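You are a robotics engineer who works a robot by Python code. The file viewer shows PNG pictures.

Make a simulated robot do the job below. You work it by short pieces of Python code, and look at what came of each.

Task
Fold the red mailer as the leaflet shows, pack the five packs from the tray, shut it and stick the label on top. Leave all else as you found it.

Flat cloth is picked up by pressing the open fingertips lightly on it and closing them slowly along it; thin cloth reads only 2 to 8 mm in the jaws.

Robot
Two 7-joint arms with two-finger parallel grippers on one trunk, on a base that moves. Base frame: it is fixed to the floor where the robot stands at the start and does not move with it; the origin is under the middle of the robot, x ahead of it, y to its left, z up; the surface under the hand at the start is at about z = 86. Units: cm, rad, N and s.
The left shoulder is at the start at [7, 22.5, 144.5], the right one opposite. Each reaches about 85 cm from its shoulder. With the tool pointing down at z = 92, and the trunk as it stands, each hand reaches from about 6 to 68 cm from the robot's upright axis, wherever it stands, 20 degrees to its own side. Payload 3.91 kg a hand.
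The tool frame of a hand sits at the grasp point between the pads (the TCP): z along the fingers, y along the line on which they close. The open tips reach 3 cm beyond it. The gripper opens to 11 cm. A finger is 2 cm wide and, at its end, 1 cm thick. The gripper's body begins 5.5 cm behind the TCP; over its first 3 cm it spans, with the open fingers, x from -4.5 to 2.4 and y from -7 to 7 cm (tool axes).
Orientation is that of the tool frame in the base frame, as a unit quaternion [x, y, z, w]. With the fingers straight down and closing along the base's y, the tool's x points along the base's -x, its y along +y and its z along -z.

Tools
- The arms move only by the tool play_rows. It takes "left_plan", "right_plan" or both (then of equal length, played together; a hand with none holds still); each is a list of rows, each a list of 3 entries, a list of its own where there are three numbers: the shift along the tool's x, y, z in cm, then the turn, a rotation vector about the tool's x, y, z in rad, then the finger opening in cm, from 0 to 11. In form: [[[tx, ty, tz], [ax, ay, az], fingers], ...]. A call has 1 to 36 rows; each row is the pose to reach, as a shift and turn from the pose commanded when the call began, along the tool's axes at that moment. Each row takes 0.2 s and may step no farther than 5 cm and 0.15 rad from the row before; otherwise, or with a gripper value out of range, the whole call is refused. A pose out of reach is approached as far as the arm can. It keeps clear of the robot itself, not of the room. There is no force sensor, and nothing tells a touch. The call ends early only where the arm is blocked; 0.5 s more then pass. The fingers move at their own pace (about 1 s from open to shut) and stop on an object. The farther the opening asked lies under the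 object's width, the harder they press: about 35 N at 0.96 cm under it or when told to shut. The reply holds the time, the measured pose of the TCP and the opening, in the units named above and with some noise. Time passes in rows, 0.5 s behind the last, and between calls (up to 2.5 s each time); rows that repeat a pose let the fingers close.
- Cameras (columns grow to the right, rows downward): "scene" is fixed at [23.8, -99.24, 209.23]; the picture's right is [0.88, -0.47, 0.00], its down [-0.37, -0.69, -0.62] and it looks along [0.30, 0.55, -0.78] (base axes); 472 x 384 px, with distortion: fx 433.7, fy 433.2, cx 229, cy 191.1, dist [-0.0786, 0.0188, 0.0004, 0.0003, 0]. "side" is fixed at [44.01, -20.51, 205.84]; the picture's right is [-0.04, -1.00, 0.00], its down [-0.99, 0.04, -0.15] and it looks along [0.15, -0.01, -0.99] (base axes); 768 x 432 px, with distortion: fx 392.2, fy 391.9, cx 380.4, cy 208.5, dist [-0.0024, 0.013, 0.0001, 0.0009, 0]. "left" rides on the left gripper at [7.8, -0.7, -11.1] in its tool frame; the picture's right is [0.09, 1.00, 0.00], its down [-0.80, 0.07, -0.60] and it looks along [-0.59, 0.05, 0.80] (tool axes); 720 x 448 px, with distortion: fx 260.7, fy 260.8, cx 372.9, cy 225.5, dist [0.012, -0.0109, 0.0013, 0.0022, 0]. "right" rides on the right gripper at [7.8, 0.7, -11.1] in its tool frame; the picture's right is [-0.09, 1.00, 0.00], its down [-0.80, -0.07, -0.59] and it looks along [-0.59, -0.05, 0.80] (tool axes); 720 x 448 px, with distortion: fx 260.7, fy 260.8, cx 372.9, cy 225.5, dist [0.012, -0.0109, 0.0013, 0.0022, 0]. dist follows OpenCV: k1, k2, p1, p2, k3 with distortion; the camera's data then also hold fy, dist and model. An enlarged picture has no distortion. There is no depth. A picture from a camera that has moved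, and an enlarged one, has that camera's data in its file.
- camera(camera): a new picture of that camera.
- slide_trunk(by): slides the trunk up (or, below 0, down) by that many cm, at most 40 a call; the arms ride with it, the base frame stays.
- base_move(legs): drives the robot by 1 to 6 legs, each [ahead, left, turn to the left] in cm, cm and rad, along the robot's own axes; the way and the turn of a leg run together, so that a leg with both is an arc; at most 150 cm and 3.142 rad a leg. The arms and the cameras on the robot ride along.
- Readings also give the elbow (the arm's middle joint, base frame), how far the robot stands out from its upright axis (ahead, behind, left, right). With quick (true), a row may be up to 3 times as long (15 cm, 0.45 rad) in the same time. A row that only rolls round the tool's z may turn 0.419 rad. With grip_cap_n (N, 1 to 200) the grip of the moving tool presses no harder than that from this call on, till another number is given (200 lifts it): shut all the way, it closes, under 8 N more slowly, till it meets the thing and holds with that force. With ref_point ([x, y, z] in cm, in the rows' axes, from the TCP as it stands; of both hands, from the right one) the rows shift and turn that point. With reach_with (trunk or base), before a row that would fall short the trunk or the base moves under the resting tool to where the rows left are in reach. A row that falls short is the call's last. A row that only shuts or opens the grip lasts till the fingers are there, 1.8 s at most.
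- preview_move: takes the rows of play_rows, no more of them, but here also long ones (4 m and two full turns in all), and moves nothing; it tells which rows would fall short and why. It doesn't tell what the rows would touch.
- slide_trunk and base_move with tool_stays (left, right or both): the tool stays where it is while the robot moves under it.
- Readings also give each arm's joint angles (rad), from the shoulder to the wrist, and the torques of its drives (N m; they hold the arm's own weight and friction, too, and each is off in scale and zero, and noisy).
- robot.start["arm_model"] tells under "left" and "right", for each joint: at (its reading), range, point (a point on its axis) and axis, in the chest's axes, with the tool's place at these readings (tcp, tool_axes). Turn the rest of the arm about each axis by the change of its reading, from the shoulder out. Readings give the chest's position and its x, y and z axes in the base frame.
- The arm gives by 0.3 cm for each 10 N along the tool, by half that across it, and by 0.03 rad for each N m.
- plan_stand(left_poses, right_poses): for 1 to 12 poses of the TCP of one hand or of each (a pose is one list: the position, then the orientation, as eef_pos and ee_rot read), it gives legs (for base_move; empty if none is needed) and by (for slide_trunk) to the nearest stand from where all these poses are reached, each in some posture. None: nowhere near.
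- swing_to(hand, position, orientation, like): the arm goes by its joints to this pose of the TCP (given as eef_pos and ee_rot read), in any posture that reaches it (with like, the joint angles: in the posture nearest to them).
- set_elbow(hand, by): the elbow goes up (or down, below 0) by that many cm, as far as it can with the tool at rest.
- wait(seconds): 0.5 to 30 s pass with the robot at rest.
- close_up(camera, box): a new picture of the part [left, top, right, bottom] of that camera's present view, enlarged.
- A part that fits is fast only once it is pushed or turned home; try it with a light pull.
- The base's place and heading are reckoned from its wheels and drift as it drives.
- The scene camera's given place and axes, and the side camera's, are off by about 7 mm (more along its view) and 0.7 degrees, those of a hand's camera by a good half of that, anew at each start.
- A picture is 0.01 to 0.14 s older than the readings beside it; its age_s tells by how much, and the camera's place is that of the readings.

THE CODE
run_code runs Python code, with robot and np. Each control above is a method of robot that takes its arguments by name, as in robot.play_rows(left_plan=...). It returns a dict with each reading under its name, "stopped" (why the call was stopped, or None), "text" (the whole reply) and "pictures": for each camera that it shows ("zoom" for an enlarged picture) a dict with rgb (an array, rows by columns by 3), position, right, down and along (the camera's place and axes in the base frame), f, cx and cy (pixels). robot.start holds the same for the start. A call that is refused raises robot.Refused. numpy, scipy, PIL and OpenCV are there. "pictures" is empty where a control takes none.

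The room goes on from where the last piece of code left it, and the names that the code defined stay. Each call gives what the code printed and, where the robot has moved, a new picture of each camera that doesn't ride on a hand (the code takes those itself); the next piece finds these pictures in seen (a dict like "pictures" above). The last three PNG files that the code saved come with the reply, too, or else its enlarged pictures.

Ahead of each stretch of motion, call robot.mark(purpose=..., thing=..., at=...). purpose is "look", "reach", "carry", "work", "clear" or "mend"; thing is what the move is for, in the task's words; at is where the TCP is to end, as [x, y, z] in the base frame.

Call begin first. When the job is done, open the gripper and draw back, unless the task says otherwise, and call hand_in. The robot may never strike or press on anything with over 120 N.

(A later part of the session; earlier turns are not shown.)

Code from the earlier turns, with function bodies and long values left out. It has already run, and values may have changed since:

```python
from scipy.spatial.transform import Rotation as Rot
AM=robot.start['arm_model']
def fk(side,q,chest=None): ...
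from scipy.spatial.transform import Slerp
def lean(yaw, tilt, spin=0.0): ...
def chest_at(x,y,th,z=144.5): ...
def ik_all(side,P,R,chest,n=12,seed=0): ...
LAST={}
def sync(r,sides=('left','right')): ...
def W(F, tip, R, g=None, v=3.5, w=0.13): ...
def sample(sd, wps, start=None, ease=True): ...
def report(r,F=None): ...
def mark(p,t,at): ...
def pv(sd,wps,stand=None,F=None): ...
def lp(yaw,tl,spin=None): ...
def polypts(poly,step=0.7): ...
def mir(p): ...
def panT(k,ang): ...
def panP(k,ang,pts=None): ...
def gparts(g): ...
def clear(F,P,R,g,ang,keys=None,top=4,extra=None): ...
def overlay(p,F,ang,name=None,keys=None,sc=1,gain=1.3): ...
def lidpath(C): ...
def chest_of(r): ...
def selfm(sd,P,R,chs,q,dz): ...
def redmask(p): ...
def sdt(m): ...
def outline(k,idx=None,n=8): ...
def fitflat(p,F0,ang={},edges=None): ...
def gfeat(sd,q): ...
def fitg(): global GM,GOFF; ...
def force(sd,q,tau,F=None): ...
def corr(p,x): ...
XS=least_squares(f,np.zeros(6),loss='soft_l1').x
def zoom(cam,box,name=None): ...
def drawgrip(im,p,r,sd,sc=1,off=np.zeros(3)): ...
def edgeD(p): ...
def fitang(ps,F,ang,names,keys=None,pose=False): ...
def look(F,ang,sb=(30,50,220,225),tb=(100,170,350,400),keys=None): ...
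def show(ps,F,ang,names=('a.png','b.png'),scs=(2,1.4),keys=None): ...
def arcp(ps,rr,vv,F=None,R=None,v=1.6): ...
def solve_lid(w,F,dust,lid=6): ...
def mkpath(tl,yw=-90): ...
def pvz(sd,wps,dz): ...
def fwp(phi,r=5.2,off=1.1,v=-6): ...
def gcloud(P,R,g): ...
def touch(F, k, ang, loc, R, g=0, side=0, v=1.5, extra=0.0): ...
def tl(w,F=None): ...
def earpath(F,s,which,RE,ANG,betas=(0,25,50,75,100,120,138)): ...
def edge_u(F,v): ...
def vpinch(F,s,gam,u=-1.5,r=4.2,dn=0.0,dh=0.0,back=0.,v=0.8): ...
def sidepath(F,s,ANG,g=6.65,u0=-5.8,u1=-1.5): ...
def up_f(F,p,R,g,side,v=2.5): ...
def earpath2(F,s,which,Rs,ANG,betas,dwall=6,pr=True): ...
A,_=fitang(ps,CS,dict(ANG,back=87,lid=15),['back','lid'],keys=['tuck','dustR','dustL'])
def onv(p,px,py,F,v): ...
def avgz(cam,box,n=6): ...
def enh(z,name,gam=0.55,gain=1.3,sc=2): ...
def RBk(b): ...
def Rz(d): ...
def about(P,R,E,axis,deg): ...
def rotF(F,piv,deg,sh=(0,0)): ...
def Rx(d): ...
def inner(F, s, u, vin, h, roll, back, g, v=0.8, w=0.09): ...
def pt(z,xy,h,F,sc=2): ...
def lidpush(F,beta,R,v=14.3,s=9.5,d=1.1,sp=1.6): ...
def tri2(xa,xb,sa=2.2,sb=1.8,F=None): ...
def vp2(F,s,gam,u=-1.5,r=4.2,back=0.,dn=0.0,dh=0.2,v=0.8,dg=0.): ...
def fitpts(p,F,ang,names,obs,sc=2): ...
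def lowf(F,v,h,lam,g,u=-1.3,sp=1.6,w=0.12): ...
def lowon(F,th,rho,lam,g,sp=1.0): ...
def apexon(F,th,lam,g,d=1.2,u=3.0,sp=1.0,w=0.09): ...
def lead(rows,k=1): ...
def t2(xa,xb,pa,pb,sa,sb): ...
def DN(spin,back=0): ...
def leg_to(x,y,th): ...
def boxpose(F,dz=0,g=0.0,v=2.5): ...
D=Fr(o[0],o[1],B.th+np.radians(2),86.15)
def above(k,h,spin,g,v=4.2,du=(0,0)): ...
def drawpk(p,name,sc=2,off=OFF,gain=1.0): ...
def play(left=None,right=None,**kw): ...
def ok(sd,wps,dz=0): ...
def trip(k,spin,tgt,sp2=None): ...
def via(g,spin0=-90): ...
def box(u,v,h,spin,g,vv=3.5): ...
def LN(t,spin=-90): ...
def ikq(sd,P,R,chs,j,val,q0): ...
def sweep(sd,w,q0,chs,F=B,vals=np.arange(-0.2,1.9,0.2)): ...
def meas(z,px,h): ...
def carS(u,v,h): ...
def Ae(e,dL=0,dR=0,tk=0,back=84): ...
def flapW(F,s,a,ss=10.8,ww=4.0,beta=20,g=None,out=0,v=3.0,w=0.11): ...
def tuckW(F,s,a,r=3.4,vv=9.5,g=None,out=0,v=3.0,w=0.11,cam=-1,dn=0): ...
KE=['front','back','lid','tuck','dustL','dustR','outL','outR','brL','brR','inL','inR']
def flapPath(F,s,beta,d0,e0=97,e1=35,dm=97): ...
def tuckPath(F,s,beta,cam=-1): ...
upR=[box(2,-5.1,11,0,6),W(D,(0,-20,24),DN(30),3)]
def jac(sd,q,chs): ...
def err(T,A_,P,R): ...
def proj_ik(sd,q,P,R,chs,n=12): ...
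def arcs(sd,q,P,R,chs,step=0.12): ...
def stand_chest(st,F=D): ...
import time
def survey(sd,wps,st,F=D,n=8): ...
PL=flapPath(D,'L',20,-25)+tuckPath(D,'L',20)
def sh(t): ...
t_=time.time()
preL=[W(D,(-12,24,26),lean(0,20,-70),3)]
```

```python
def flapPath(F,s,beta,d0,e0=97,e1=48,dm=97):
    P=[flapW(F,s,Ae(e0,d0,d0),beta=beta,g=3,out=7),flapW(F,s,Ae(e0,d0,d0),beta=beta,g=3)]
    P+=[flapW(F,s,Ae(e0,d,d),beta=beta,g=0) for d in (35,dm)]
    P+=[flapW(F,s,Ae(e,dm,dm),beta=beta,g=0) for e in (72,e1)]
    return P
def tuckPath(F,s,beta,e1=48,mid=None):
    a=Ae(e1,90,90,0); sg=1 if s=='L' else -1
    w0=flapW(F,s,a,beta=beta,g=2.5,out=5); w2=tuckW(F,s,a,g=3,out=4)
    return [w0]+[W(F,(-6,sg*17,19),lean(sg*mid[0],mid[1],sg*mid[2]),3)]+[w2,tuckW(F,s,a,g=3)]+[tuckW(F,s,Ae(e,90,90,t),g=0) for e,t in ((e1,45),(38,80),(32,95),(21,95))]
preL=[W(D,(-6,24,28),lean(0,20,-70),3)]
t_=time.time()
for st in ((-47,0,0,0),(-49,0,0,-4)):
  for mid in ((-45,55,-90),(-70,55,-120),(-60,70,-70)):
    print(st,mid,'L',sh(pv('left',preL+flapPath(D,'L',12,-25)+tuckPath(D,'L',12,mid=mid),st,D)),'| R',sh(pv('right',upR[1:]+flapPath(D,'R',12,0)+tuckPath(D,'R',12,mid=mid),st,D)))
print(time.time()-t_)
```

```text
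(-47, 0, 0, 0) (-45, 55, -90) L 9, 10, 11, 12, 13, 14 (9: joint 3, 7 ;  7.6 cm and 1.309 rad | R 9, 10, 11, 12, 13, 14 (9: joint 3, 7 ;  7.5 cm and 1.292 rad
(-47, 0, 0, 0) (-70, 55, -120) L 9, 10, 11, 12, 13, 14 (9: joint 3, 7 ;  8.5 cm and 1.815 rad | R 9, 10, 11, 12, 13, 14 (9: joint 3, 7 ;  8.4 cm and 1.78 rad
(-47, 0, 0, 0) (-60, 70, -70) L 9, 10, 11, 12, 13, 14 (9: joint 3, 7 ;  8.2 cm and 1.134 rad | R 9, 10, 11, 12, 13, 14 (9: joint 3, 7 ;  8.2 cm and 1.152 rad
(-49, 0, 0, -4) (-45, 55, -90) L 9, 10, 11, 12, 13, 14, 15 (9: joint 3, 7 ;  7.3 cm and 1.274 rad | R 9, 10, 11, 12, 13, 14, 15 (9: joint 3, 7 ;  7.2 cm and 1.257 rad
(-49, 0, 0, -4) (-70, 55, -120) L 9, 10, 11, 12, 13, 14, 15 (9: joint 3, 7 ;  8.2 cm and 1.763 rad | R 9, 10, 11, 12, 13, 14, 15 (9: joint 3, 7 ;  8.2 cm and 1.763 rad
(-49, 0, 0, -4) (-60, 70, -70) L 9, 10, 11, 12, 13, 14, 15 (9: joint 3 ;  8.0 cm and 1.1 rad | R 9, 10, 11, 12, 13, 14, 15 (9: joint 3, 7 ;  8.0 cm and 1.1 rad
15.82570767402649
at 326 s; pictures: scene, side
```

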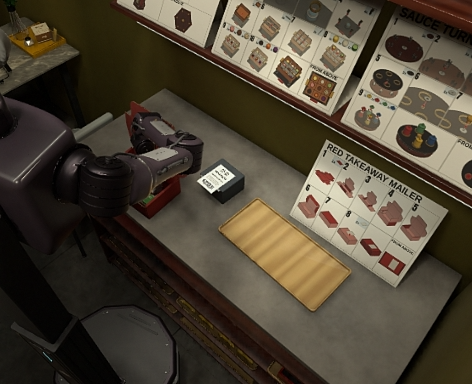

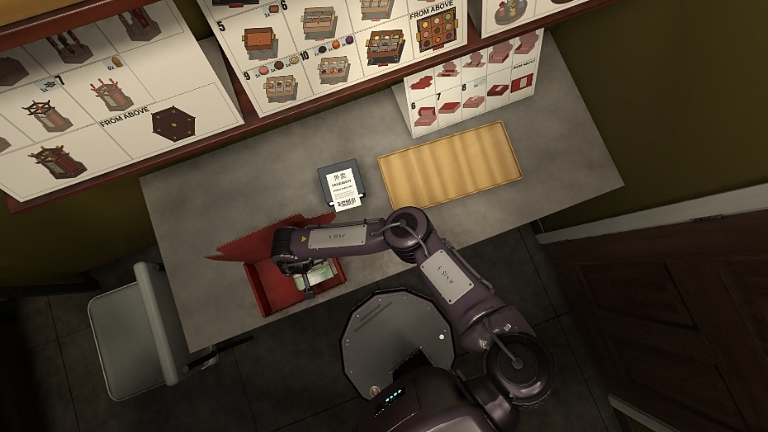

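```python
st=(-48,0,0,-2)
PL=flapPath(D,'L',12,-25)+tuckPath(D,'L',12,mid=(-45,55,-90))
survey('left',[PL[i] for i in (1,3,4,5,6,8,9,10,11,13)],st,n=14)
```

```text
1 [11.6 14.8 17.9]
     [ 1.4 -0.  -2.1  0.2 -1.5  0.7 -0.2] [-12.  20.  51.] .. [ 1.6  0.1 -2.3  0.6 -1.2  0.8  0.2] .. [ 1.7  0.1 -2.6  0.9 -0.7  1.   0.6] [-11.  25.  59.] 13
     [ 1.1  0.   0.3  0.2 -1.5 -1.7 -0.6] [-13.  24.  45.] .. [ 0.7 -0.2  0.2  1.  -0.3 -1.9 -1.7] .. [ 0.9 -0.1 -0.3  0.7  1.2 -2.  -2.9] [-16.  19.  40.] 36
     [ 1.6 -0.1  2.5  0.5  1.3  0.7  2.3] [-11.  21.  54.] .. [ 1.5 -0.1  2.5  0.3  1.4  0.7  2.4] .. [ 1.5 -0.   2.5  0.3  1.5  0.7  2.5] [-11.  23.  51.] 4
     [ 1.3 -0.2  0.4  0.1  1.4 -1.3  3. ] [-12.  18.  50.] .. [ 1.3 -0.2  0.4  0.1  1.4 -1.3  3. ] .. [ 1.3 -0.2  0.4  0.1  1.4 -1.3  3. ] [-12.  18.  50.] 1
2 [ 6.  10.7 18.6]
     [ 1.9  0.2 -2.4  1.5 -0.9  0.3  3. ] [-13.  28.  64.] .. [ 1.6  0.4 -1.9  1.4 -1.2  0.   2.7] .. [ 1.4  0.4 -1.5  1.4 -1.5 -0.3  2.6] [-13.  33.  51.] 12
     [ 0.4 -0.3  0.1  1.5 -1.  -2.   1.1] [-27.  14.  31.] .. [ 0.4 -0.  -0.3  1.6  0.1 -1.9  0.4] .. [ 0.6  0.1 -0.7  1.5  1.1 -2.  -0.3] [-24.  25.  32.] 24
3 [ 1.5 10.7 16.5]
     [-0.  -0.4 -0.4  1.9  1.3 -1.  -1. ] [-40.  11.  28.] .. [ 0.1  0.3 -0.5  2.  -0.6 -1.4  1.3] .. [ 1.6  0.5 -2.   1.9 -1.  -0.7  3. ] [-14.  36.  55.] 60
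     [ 2.   0.1 -2.6  2.  -0.7 -0.4 -2.9] [-13.  26.  66.] .. [ 1.9  0.2 -2.5  2.  -0.7 -0.5 -3. ] .. [ 1.9  0.2 -2.5  2.  -0.7 -0.5 -3. ] [-13.  28.  65.] 2
4 [-1.6 10.7 12.8]
     [-0.6 -0.4 -0.3  2.   0.3 -0.4 -0.4] [-55.  11.  32.] .. [ 0.7  0.7 -1.9  1.9  1.1 -1.1  0.9] .. [ 1.5  0.4 -2.4  2.  -0.5 -1.3  3. ] [-13.  33.  52.] 51
     [ 1.6  0.  -2.6  1.9 -1.1 -1.2 -2.5] [-11.  22.  55.] .. [ 1.5  0.2 -2.5  1.9 -1.  -1.2 -2.8] .. [ 1.5  0.3 -2.4  2.  -0.8 -1.3 -2.9] [-12.  29.  53.] 6
5 [-5.6 11.2 15.7]
     [-0.8 -0.4 -0.3  2.2  0.3 -0.5 -0.5] [-59.  11.  35.] .. [-0.2  0.5 -1.   2.1  1.  -0.7  0.1] .. [ 0.7  0.7 -2.   2.1  1.4 -1.1  0.5] [-25.  40.  38.] 28
     [ 1.4  0.3 -2.2  2.1 -1.4 -1.4 -2.6] [-13.  31.  50.] .. [ 1.4  0.4 -2.2  2.1 -1.3 -1.4 -2.8] .. [ 1.4  0.4 -2.3  2.1 -1.1 -1.4 -3. ] [-13.  33.  51.] 5
     [ 1.5  0.5 -2.3  2.2 -0.7 -1.4  3. ] [-14.  35.  52.] .. [ 1.5  0.5 -2.5  2.2 -0.3 -1.4  2.6] .. [ 1.5  0.5 -2.6  2.2  0.1 -1.4  2.3] [-14.  36.  53.] 10
6 [-3.9 13.5 21.3]
     [ 0.4  0.7 -0.6  1.2 -1.4  0.9 -0.9] [-30.  42.  36.] .. [ 0.8  1.  -1.6  1.4  0.   1.2  0.1] .. [ 1.2  0.7 -2.6  1.2  1.4  0.9  1. ] [-20.  42.  47.] 36
7 [-3.9  9.5 21.3]
     [ 0.3  0.6 -0.4  1.2 -1.5  0.7 -0.8] [-31.  39.  33.] .. [ 0.8  1.  -1.5  1.5 -0.1  1.1  0. ] .. [ 1.3  0.7 -2.5  1.3  1.2  0.8  0.9] [-19.  41.  47.] 36
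8 [-5.   9.5 19. ]
     [ 0.3  0.6 -0.4  1.1 -1.5  0.7 -1.7] [-31.  38.  32.] .. [ 0.7  1.  -1.5  1.4 -0.1  1.1 -0.8] .. [ 1.2  0.7 -2.5  1.2  1.3  0.8  0.1] [-20.  41.  45.] 36
9 [-6.   9.5 14.6]
     [ 0.4  0.6 -0.6  1.  -1.4  0.8 -2.6] [-29.  38.  33.] .. [ 0.7  0.9 -1.6  1.3  0.   1.2 -1.6] .. [ 1.   0.6 -2.5  1.   1.4  0.8 -0.6] [-20.  38.  41.] 37
10 [-6.6  9.5  9.6]
     [ 0.7  0.5 -2.1  0.6  1.4  1.1 -1. ] [-25.  35.  34.] .. [ 0.7  0.7 -1.7  1.1  0.3  1.2 -2. ] .. [ 0.6  0.6 -1.2  0.9 -0.9  1.2 -3. ] [-27.  39.  35.] 29
     [ 0.6  0.5 -1.1  0.6 -1.4  1.1  2.9] [-25.  35.  34.] .. [ 0.6  0.5 -1.1  0.7 -1.3  1.1  3. ] .. [ 0.6  0.5 -1.1  0.7 -1.3  1.1  3. ] [-25.  36.  34.] 2
at 326 s; pictures: none, as the robot has not moved
```

```python
def tuckW(F,s,a,r=3.6,vv=9.5,g=None,out=0,v=3.0,w=0.11,cam=1,dn=0,tau=13):
    sg=1 if s=='L' else -1; Rk,tk=panT('tuck',a); t=np.radians(tau)
    z=np.array([np.sin(t),-sg*np.cos(t),0.]); x=cam*np.array([np.cos(t),sg*np.sin(t),0]); y=np.cross(z,x)
    X=np.array([30.5+r,sg*vv,0.1+dn])-z*out
    return W(F,Rk@X+tk,Rk@np.array([x,y,z]).T,g,v=v,w=w)
def tuckPath(F,s,beta,e1=48,**k):
    a=Ae(e1,90,90,0); sg=1 if s=='L' else -1
    w0=flapW(F,s,a,beta=beta,g=2.5,out=5); w2=tuckW(F,s,a,g=3,out=4,**k)
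    Rm=Slerp([0,1],Rot.from_matrix([w0['R'],w2['R']]))(0.5).as_matrix()
    return [w0,W(F,(-6,sg*15,18),F.R.T@Rm,3),w2,tuckW(F,s,a,g=3,**k)]+[tuckW(F,s,Ae(e,90,90,t),g=0,**k) for e,t in ((e1-4,45),(38,80),(32,95),(21,95))]
for st in ((-47,0,0,0),(-49,0,0,-4),(-49,0,0,0)):
  for e1 in (48,56):
    print(st,e1,'L',sh(pv('left',preL+flapPath(D,'L',12,-25,e1=e1)+tuckPath(D,'L',12,e1),st,D)),'| R',sh(pv('right',upR[1:]+flapPath(D,'R',12,0,e1=e1)+tuckPath(D,'R',12,e1),st,D)))
st=(-48,0,0,-2); PL=tuckPath(D,'L',12)
survey('left',[PL[i] for i in (1,2,4,5,7)],st,n=14)
```

```text
(-47, 0, 0, 0) 48 L 9 (9: joint 3, 7 ;  6.1 cm and 1.065 rad | R 9 (9: joint 3, 7 ;  6.0 cm and 1.082 rad
(-47, 0, 0, 0) 56 L OK | R OK
(-49, 0, 0, -4) 48 L OK | R OK
(-49, 0, 0, -4) 56 L OK | R OK
(-49, 0, 0, 0) 48 L 9 (9: joint 3 ;  6.1 cm and 1.1 rad | R OK
(-49, 0, 0, 0) 56 L OK | R OK
1 [-6. 15. 18.]
     [-0.   0.6  0.1  1.9 -1.4 -0.2  2. ] [-40.  39.  31.] .. [ 0.6  1.3 -1.1  2.  -0.6  0.2  2.3] .. [ 1.8  1.2 -2.5  2.  -0.1  0.3  2.6] [-29.  50.  57.] 33
2 [-3.4 13.4 20.8]
     [ 0.5  0.5 -1.1  0.7  1.4  2.  -1.6] [-26.  35.  33.] .. [ 0.7  0.7 -1.6  1.   0.9  1.5 -2.2] .. [ 0.8  0.8 -1.6  1.1  0.2  1.5 -2.9] [-26.  43.  41.] 20
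3 [-6.   9.5 18. ]
     [ 0.8  0.6 -1.3  0.9 -1.4  1.2  1.2] [-22.  39.  39.] .. [ 0.9  0.8 -1.7  1.2 -0.3  1.3  2.1] .. [ 1.   0.7 -2.1  1.2  0.8  1.3  2.9] [-22.  42.  43.] 26
     [ 1.   0.6 -2.3  0.9  1.4  1.2 -2.8] [-20.  38.  41.] .. [ 1.   0.6 -2.3  0.9  1.4  1.2 -2.9] .. [ 1.   0.6 -2.2  1.   1.3  1.2 -2.9] [-20.  39.  42.] 3
4 [-6.1  9.5 14.4]
     [ 0.6  0.6 -0.9  1.  -1.5  0.8  0.5] [-26.  38.  36.] .. [ 1.   0.8 -1.8  1.3 -0.2  1.1  1.4] .. [ 1.2  0.6 -2.5  1.1  1.1  1.   2.4] [-18.  39.  45.] 33
5 [-6.7  9.5  9.4]
     [ 0.4  0.5 -0.6  0.9 -1.4  0.6 -0.1] [-29.  37.  33.] .. [ 0.8  0.8 -1.6  1.3 -0.3  1.   0.8] .. [ 1.1  0.6 -2.5  1.1  1.   0.9  1.7] [-19.  39.  43.] 33
at 326 s; pictures: scene, side
```

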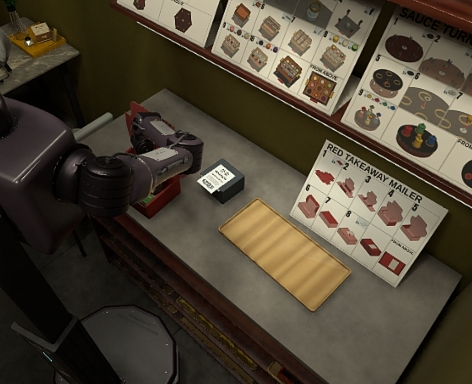

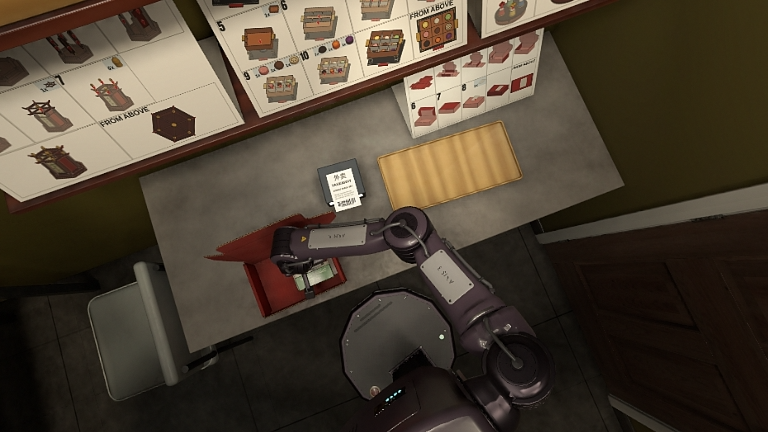

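```python
up=[box(2.0,-5.1,7,0,6,3.0),box(0,-7,13.5,0,3.2,3.8)]
S=D.w([-49.3,0,0]); leg=leg_to(S[0],S[1],D.th); print(leg)
if ok('right',up):
    mark('clear','sugar pack',up[-1])
    r=play(right=up,quiet=True)
    mark('reach','dust flaps of the lid',flapW(D,'R',Ae(97),beta=12))
    r=robot.base_move(legs=[leg]); LAST['r']=r; sync(r); report(r,D); print(r['text'][:200])
pz=avgz('scene',[95,100,235,215],3); ps=avgz('side',[185,195,375,330],3)
enh(pz,'a.png',0.7,1.2,2); enh(ps,'b.png',0.7,1.2,1.5)
```

```text
[-3.73228618482957, 16.894848340183444, -0.25295283259315676]
left tip [-17.88  40.99  33.56] dev [0. 0. 0.] drot [0. 0. 0.] g 3.23 elbow [-56.  49.  62.] 
    q [1.25, 2.098, -1.51, 1.972, -0.904, 0.862, 1.501] tau [1.08, 3.84, 5.23, -1.03, 0.51, 1.02, -0.06]
right tip [-5.31 -1.45 13.52] dev [0. 0. 0.] drot [0. 0. 0.] g 3.35 elbow [-14. -28.  48.] 
    q [1.244, 0.265, -1.627, 1.47, -1.398, -0.304, 3.009] tau [23.14, -1.38, 5.6, 1.33, -0.24, -0.04, -0.08]
t 330.4 stopped None chest z 143.95 base [-1.97, -13.94, 0.363]
t: 330.4
left_eef_pos: [11.8, 37.76, 121.65]
left_ee_rot: [-0.096, 0.902, -0.319, 0.274]
left_gripper_width: 3.23
left_joint angles: [1.25, 2.098, -1.51, 1.972, -0.904, 0.862, 1.501]
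left_joint torque
at 330 s; pictures: scene, side, a.png, b.png
```

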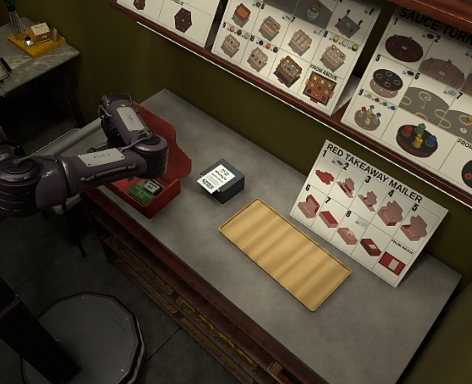

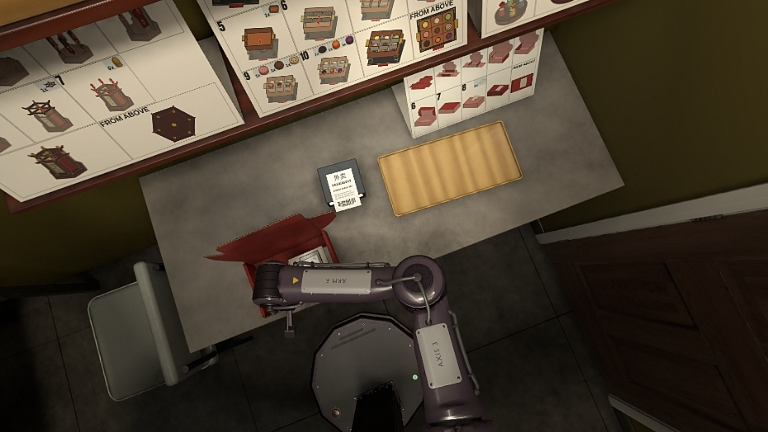

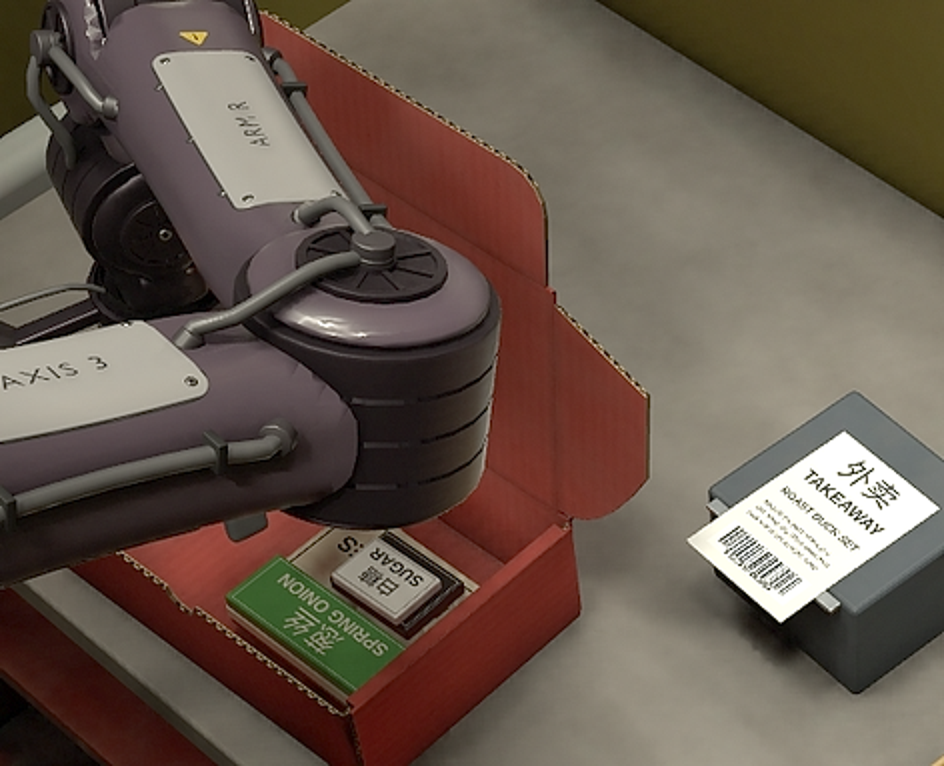

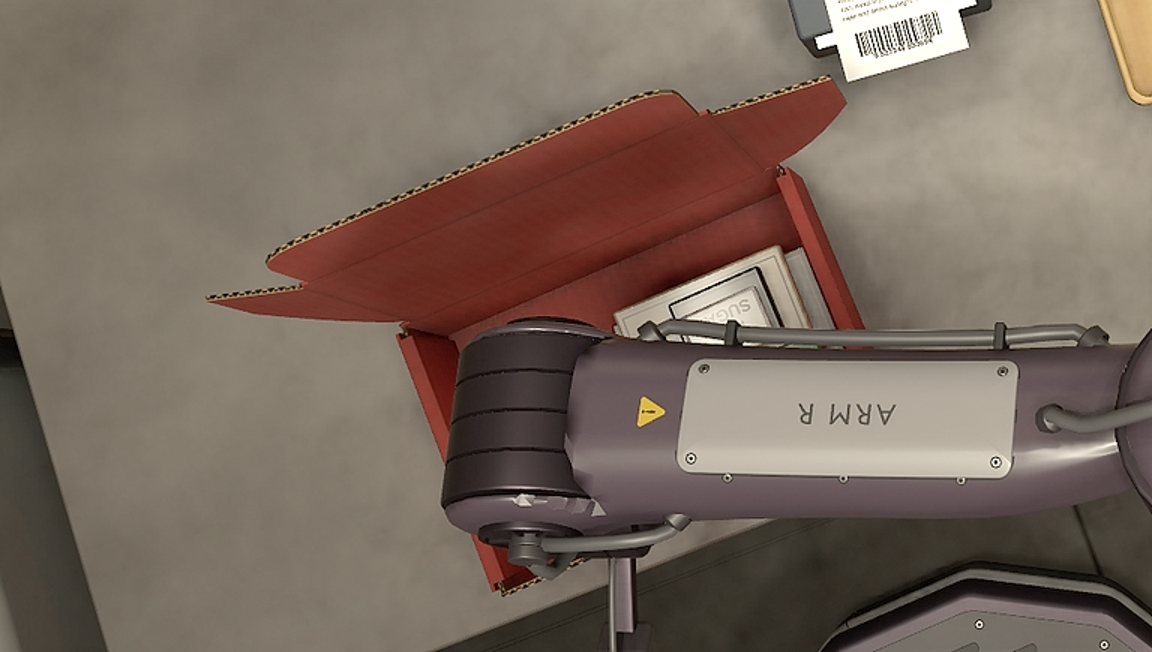

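```python
Dc=rotF(D,(0,0),0,(-0.5,0.3))
pzc=corr(pz,XS)
A1,D1=fitang([pzc,ps],Dc,A,['lid','dustL','dustR'],keys=['tuck','dustL','dustR'],pose=False)
show([pzc,ps],Dc,A1,scs=(2,1.5),keys=['tuck','lid','dustL','dustR','back','front','outL','outR'])
e0=180-A1['back']-A1['lid']; print(e0)
```

```text
{'back': 84.0, 'lid': 0.3, 'dustL': -16.3, 'bearL': 90.0, 'bearR': 90.0, 'front': 84.0, 'fearR': 90.0, 'outR': 90.0, 'brR': 90.0, 'inR': 90.0, 'fearL': 90.0, 'dustR': -0.8, 'tuck': 0.0, 'outL': 90.0, 'brL': 90.0, 'inL': 90.0}  inl 0.59
95.66246520889456
at 330 s; pictures: a.png, b.png
```

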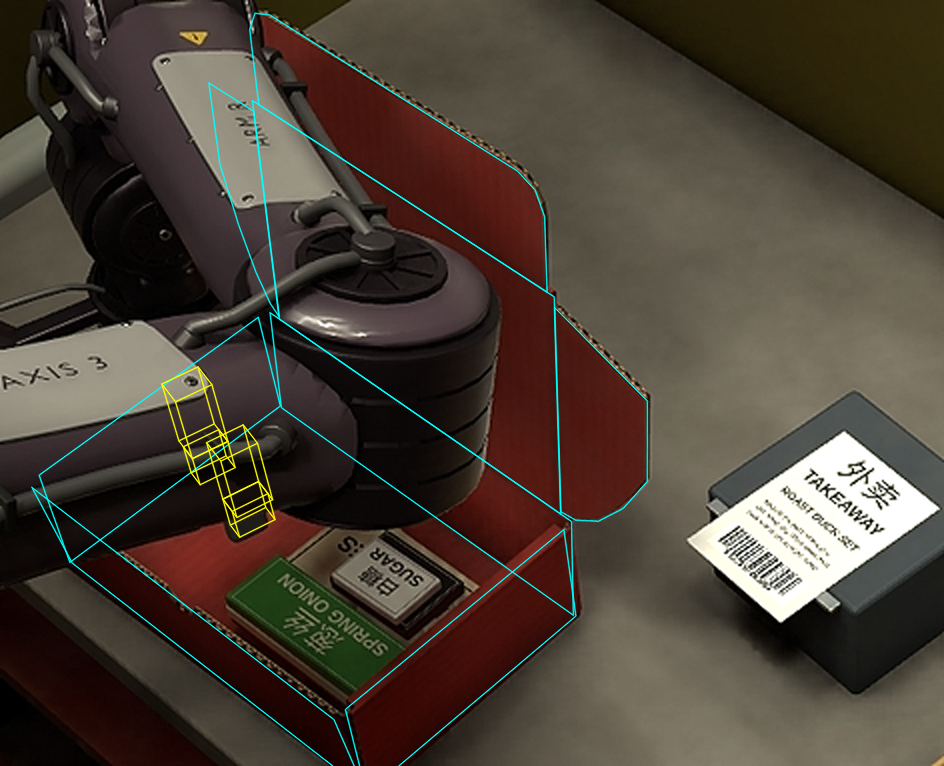

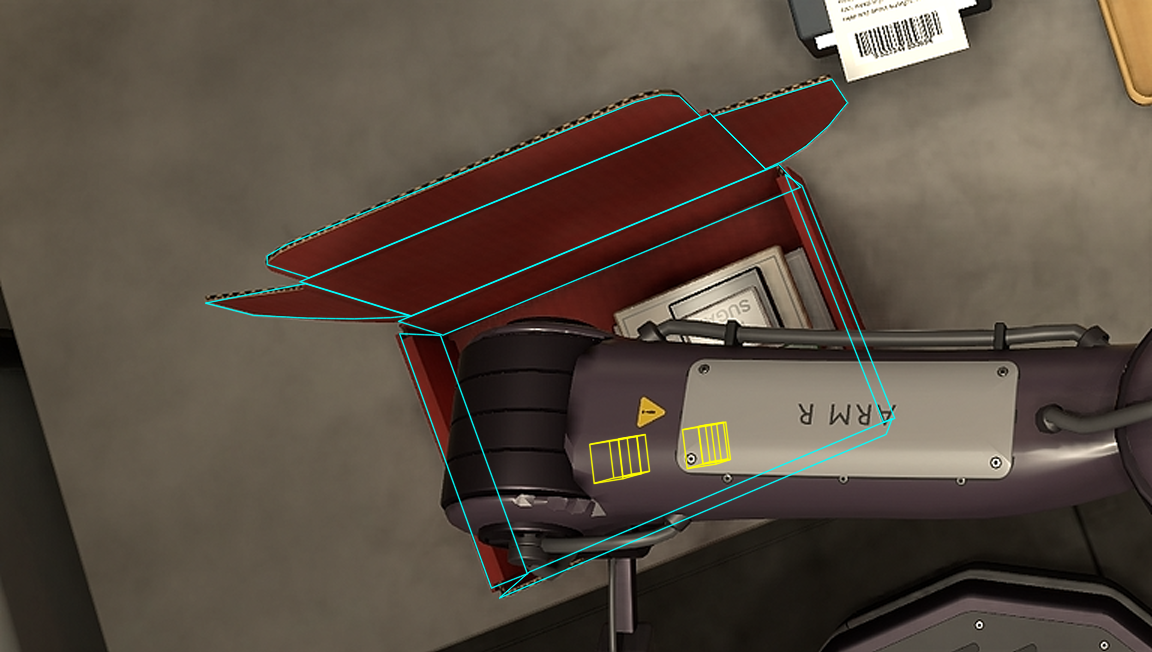

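```python
A.update(lid=0.3,dustL=-16.3,dustR=-0.8)
D2=rotF(D,(0,0),0,(-0.4,0))
BETA=12
def chk(sd,rows,F,a,keys=KE,top=1):
    res=[(clear(F,P,R,g,a,keys=keys,top=1)[0],i) for i,(P,R,g) in enumerate(rows)]
    return min(res),'low',round(min(gcloud(P,R,g)[:,2].min() for P,R,g in rows)-86.1,1)
hovL=flapW(D2,'L',A,beta=BETA,g=3.4,out=5,v=3.5); hovR=flapW(D2,'R',A,beta=BETA,g=3.4,out=5,v=3.5)
apL=[W(D2,(-2,25,28.5),lean(-20,18,-75),3.4,v=4.2),hovL]
apR=[W(D2,(-1,-11,22),DN(45),3.4,v=3.5),W(D2,(5.5,-15.8,24.3),lean(90,8,78),3.4,v=3.5),hovR]
for sd,s,ap in (('left','L',apL),('right','R',apR)):
    rows=sample(sd,ap); print(sd,len(rows),chk(sd,rows,D2,A))
    for e1 in (48,53):
        print(e1,sh(pv(sd,ap+flapPath(D2,s,BETA,A['dust'+s],e0=95.7,e1=e1)[1:]+tuckPath(D2,s,BETA,e1))))
```

```text
left 18 (((3.1, 'dustL', 'tip+'), 16), 'low', np.float64(22.4))
48 9 (9: joint 3 ;  6.1 cm and 1.1 rad
53 OK
right 16 (((2.9, 'dustR', 'tip-'), 14), 'low', np.float64(14.1))
48 OK
53 OK
at 330 s; pictures: scene, side
```

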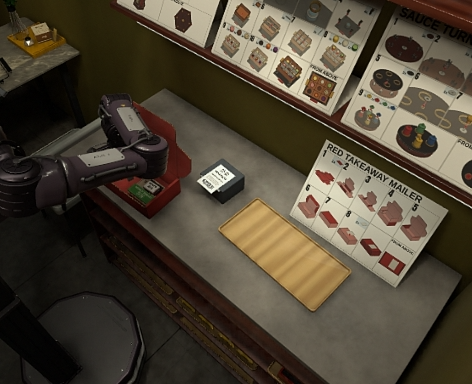

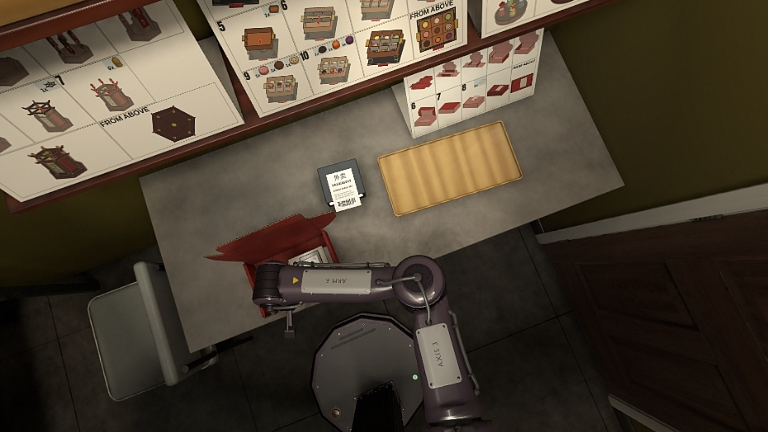

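```python
mark('reach','dust flaps of the lid',flapW(D2,'R',A,beta=BETA))
r=play(left=apL,right=apR,quiet=True); report(r,D2)
pl=robot.camera(camera='left')['pictures']['left']; pr=robot.camera(camera='right')['pictures']['right']
show([pl,pr],D2,A,scs=(2,2),keys=['tuck','lid','dustL','dustR','back','front','outL','outR'])
```

```text
left tip [11.64 16.14 23.04] dev [0.05 0.11 0.16] drot [-0.003 -0.002 -0.001] g 3.4 elbow [-13.  28.  59.] 
    q [1.634, 0.241, -2.066, 0.766, -1.288, 0.634, 0.276] tau [19.53, -0.43, 3.08, -3.31, -0.06, 0.46, -0.07]
right tip [ 10.27 -16.36  23.16] dev [ 0.03 -0.13  0.15] drot [ 0.004 -0.001  0.001] g 3.35 elbow [-14. -33.  62.] 
    q [1.756, 0.408, -2.185, 1.124, -1.051, 0.6, 0.798] tau [27.94, -0.69, 4.48, -3.3, 0.03, 0.06, -0.12]
t 335.2 stopped None chest z 143.93 base [-1.97, -13.94, 0.362]
at 335 s; pictures: scene, side, a.png, b.png
```

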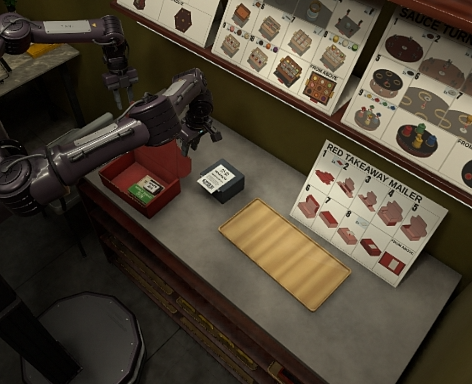

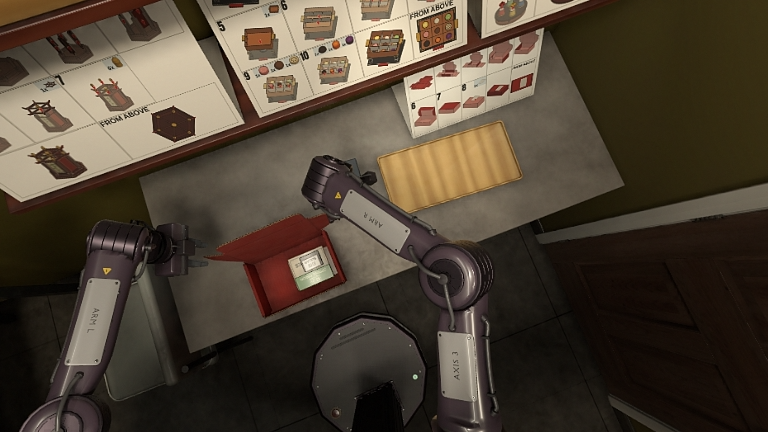

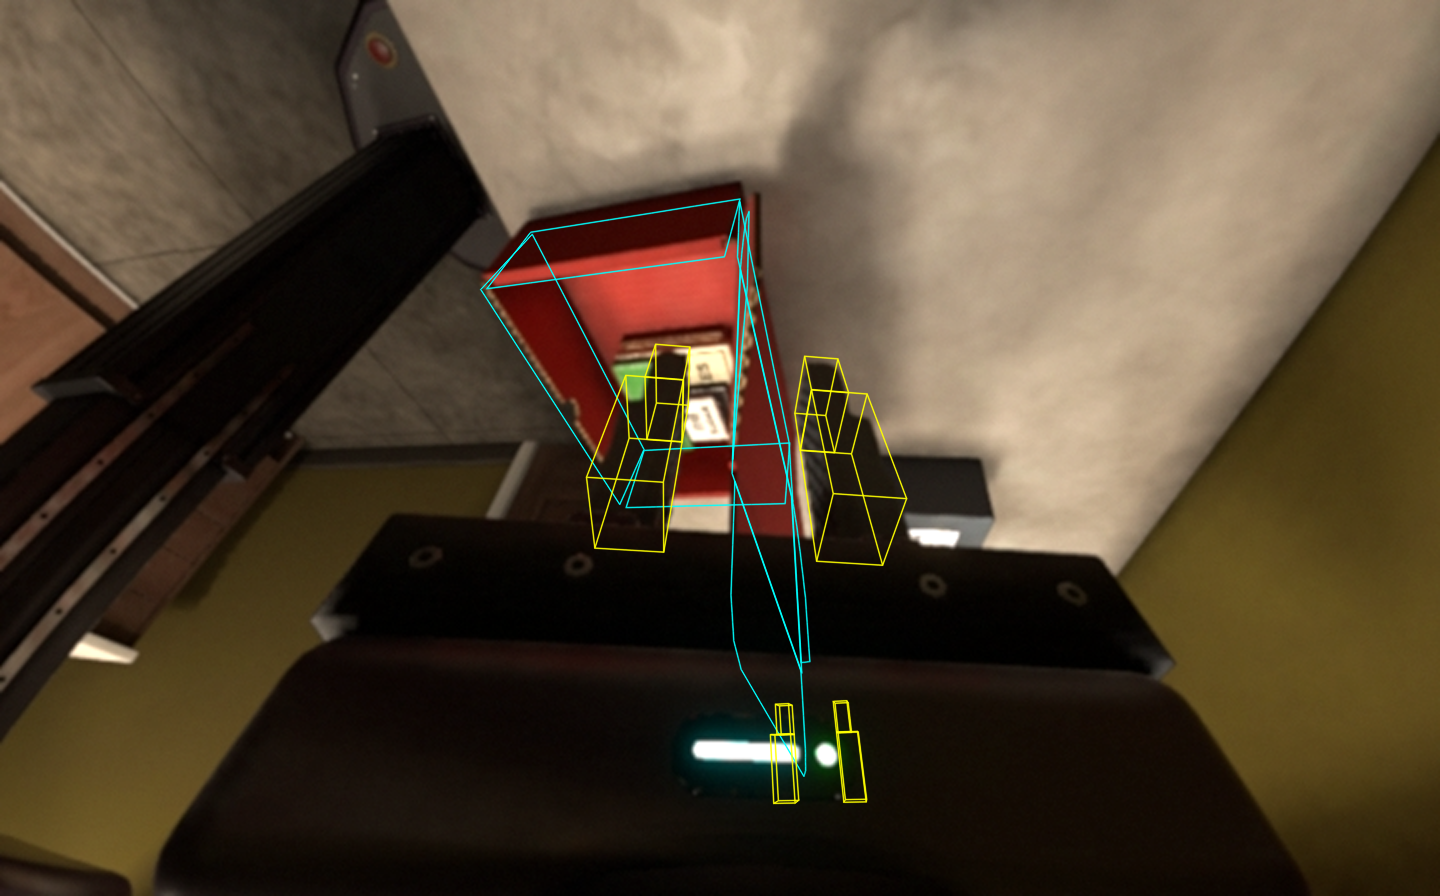

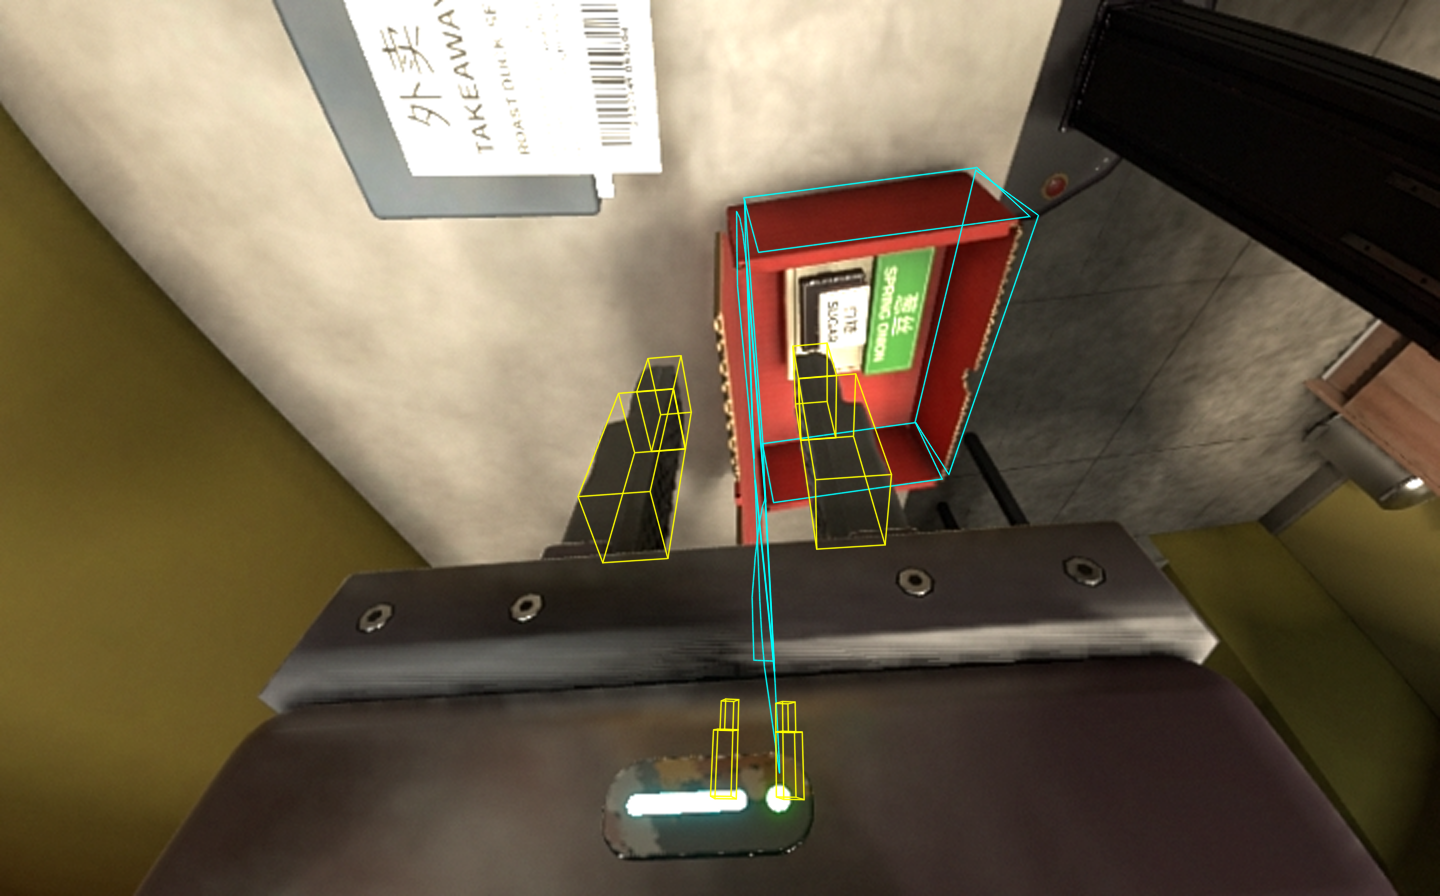

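```python
zl=avgz('left',[220,70,460,280],4); zr=avgz('right',[300,70,540,280],4)
enh(zl,'a.png',0.6,1.1,2); enh(zr,'b.png',0.7,1.1,2); print(zl['rgb'].shape,zr['rgb'].shape)
ps=avgz('side',[150,185,380,330],3); enh(ps,'c.png',0.7,1.2,2); print(ps['rgb'].shape)
```

```text
(450, 720, 3) (450, 720, 3)
(435, 768, 3)
at 335 s; pictures: a.png, b.png, c.png
```

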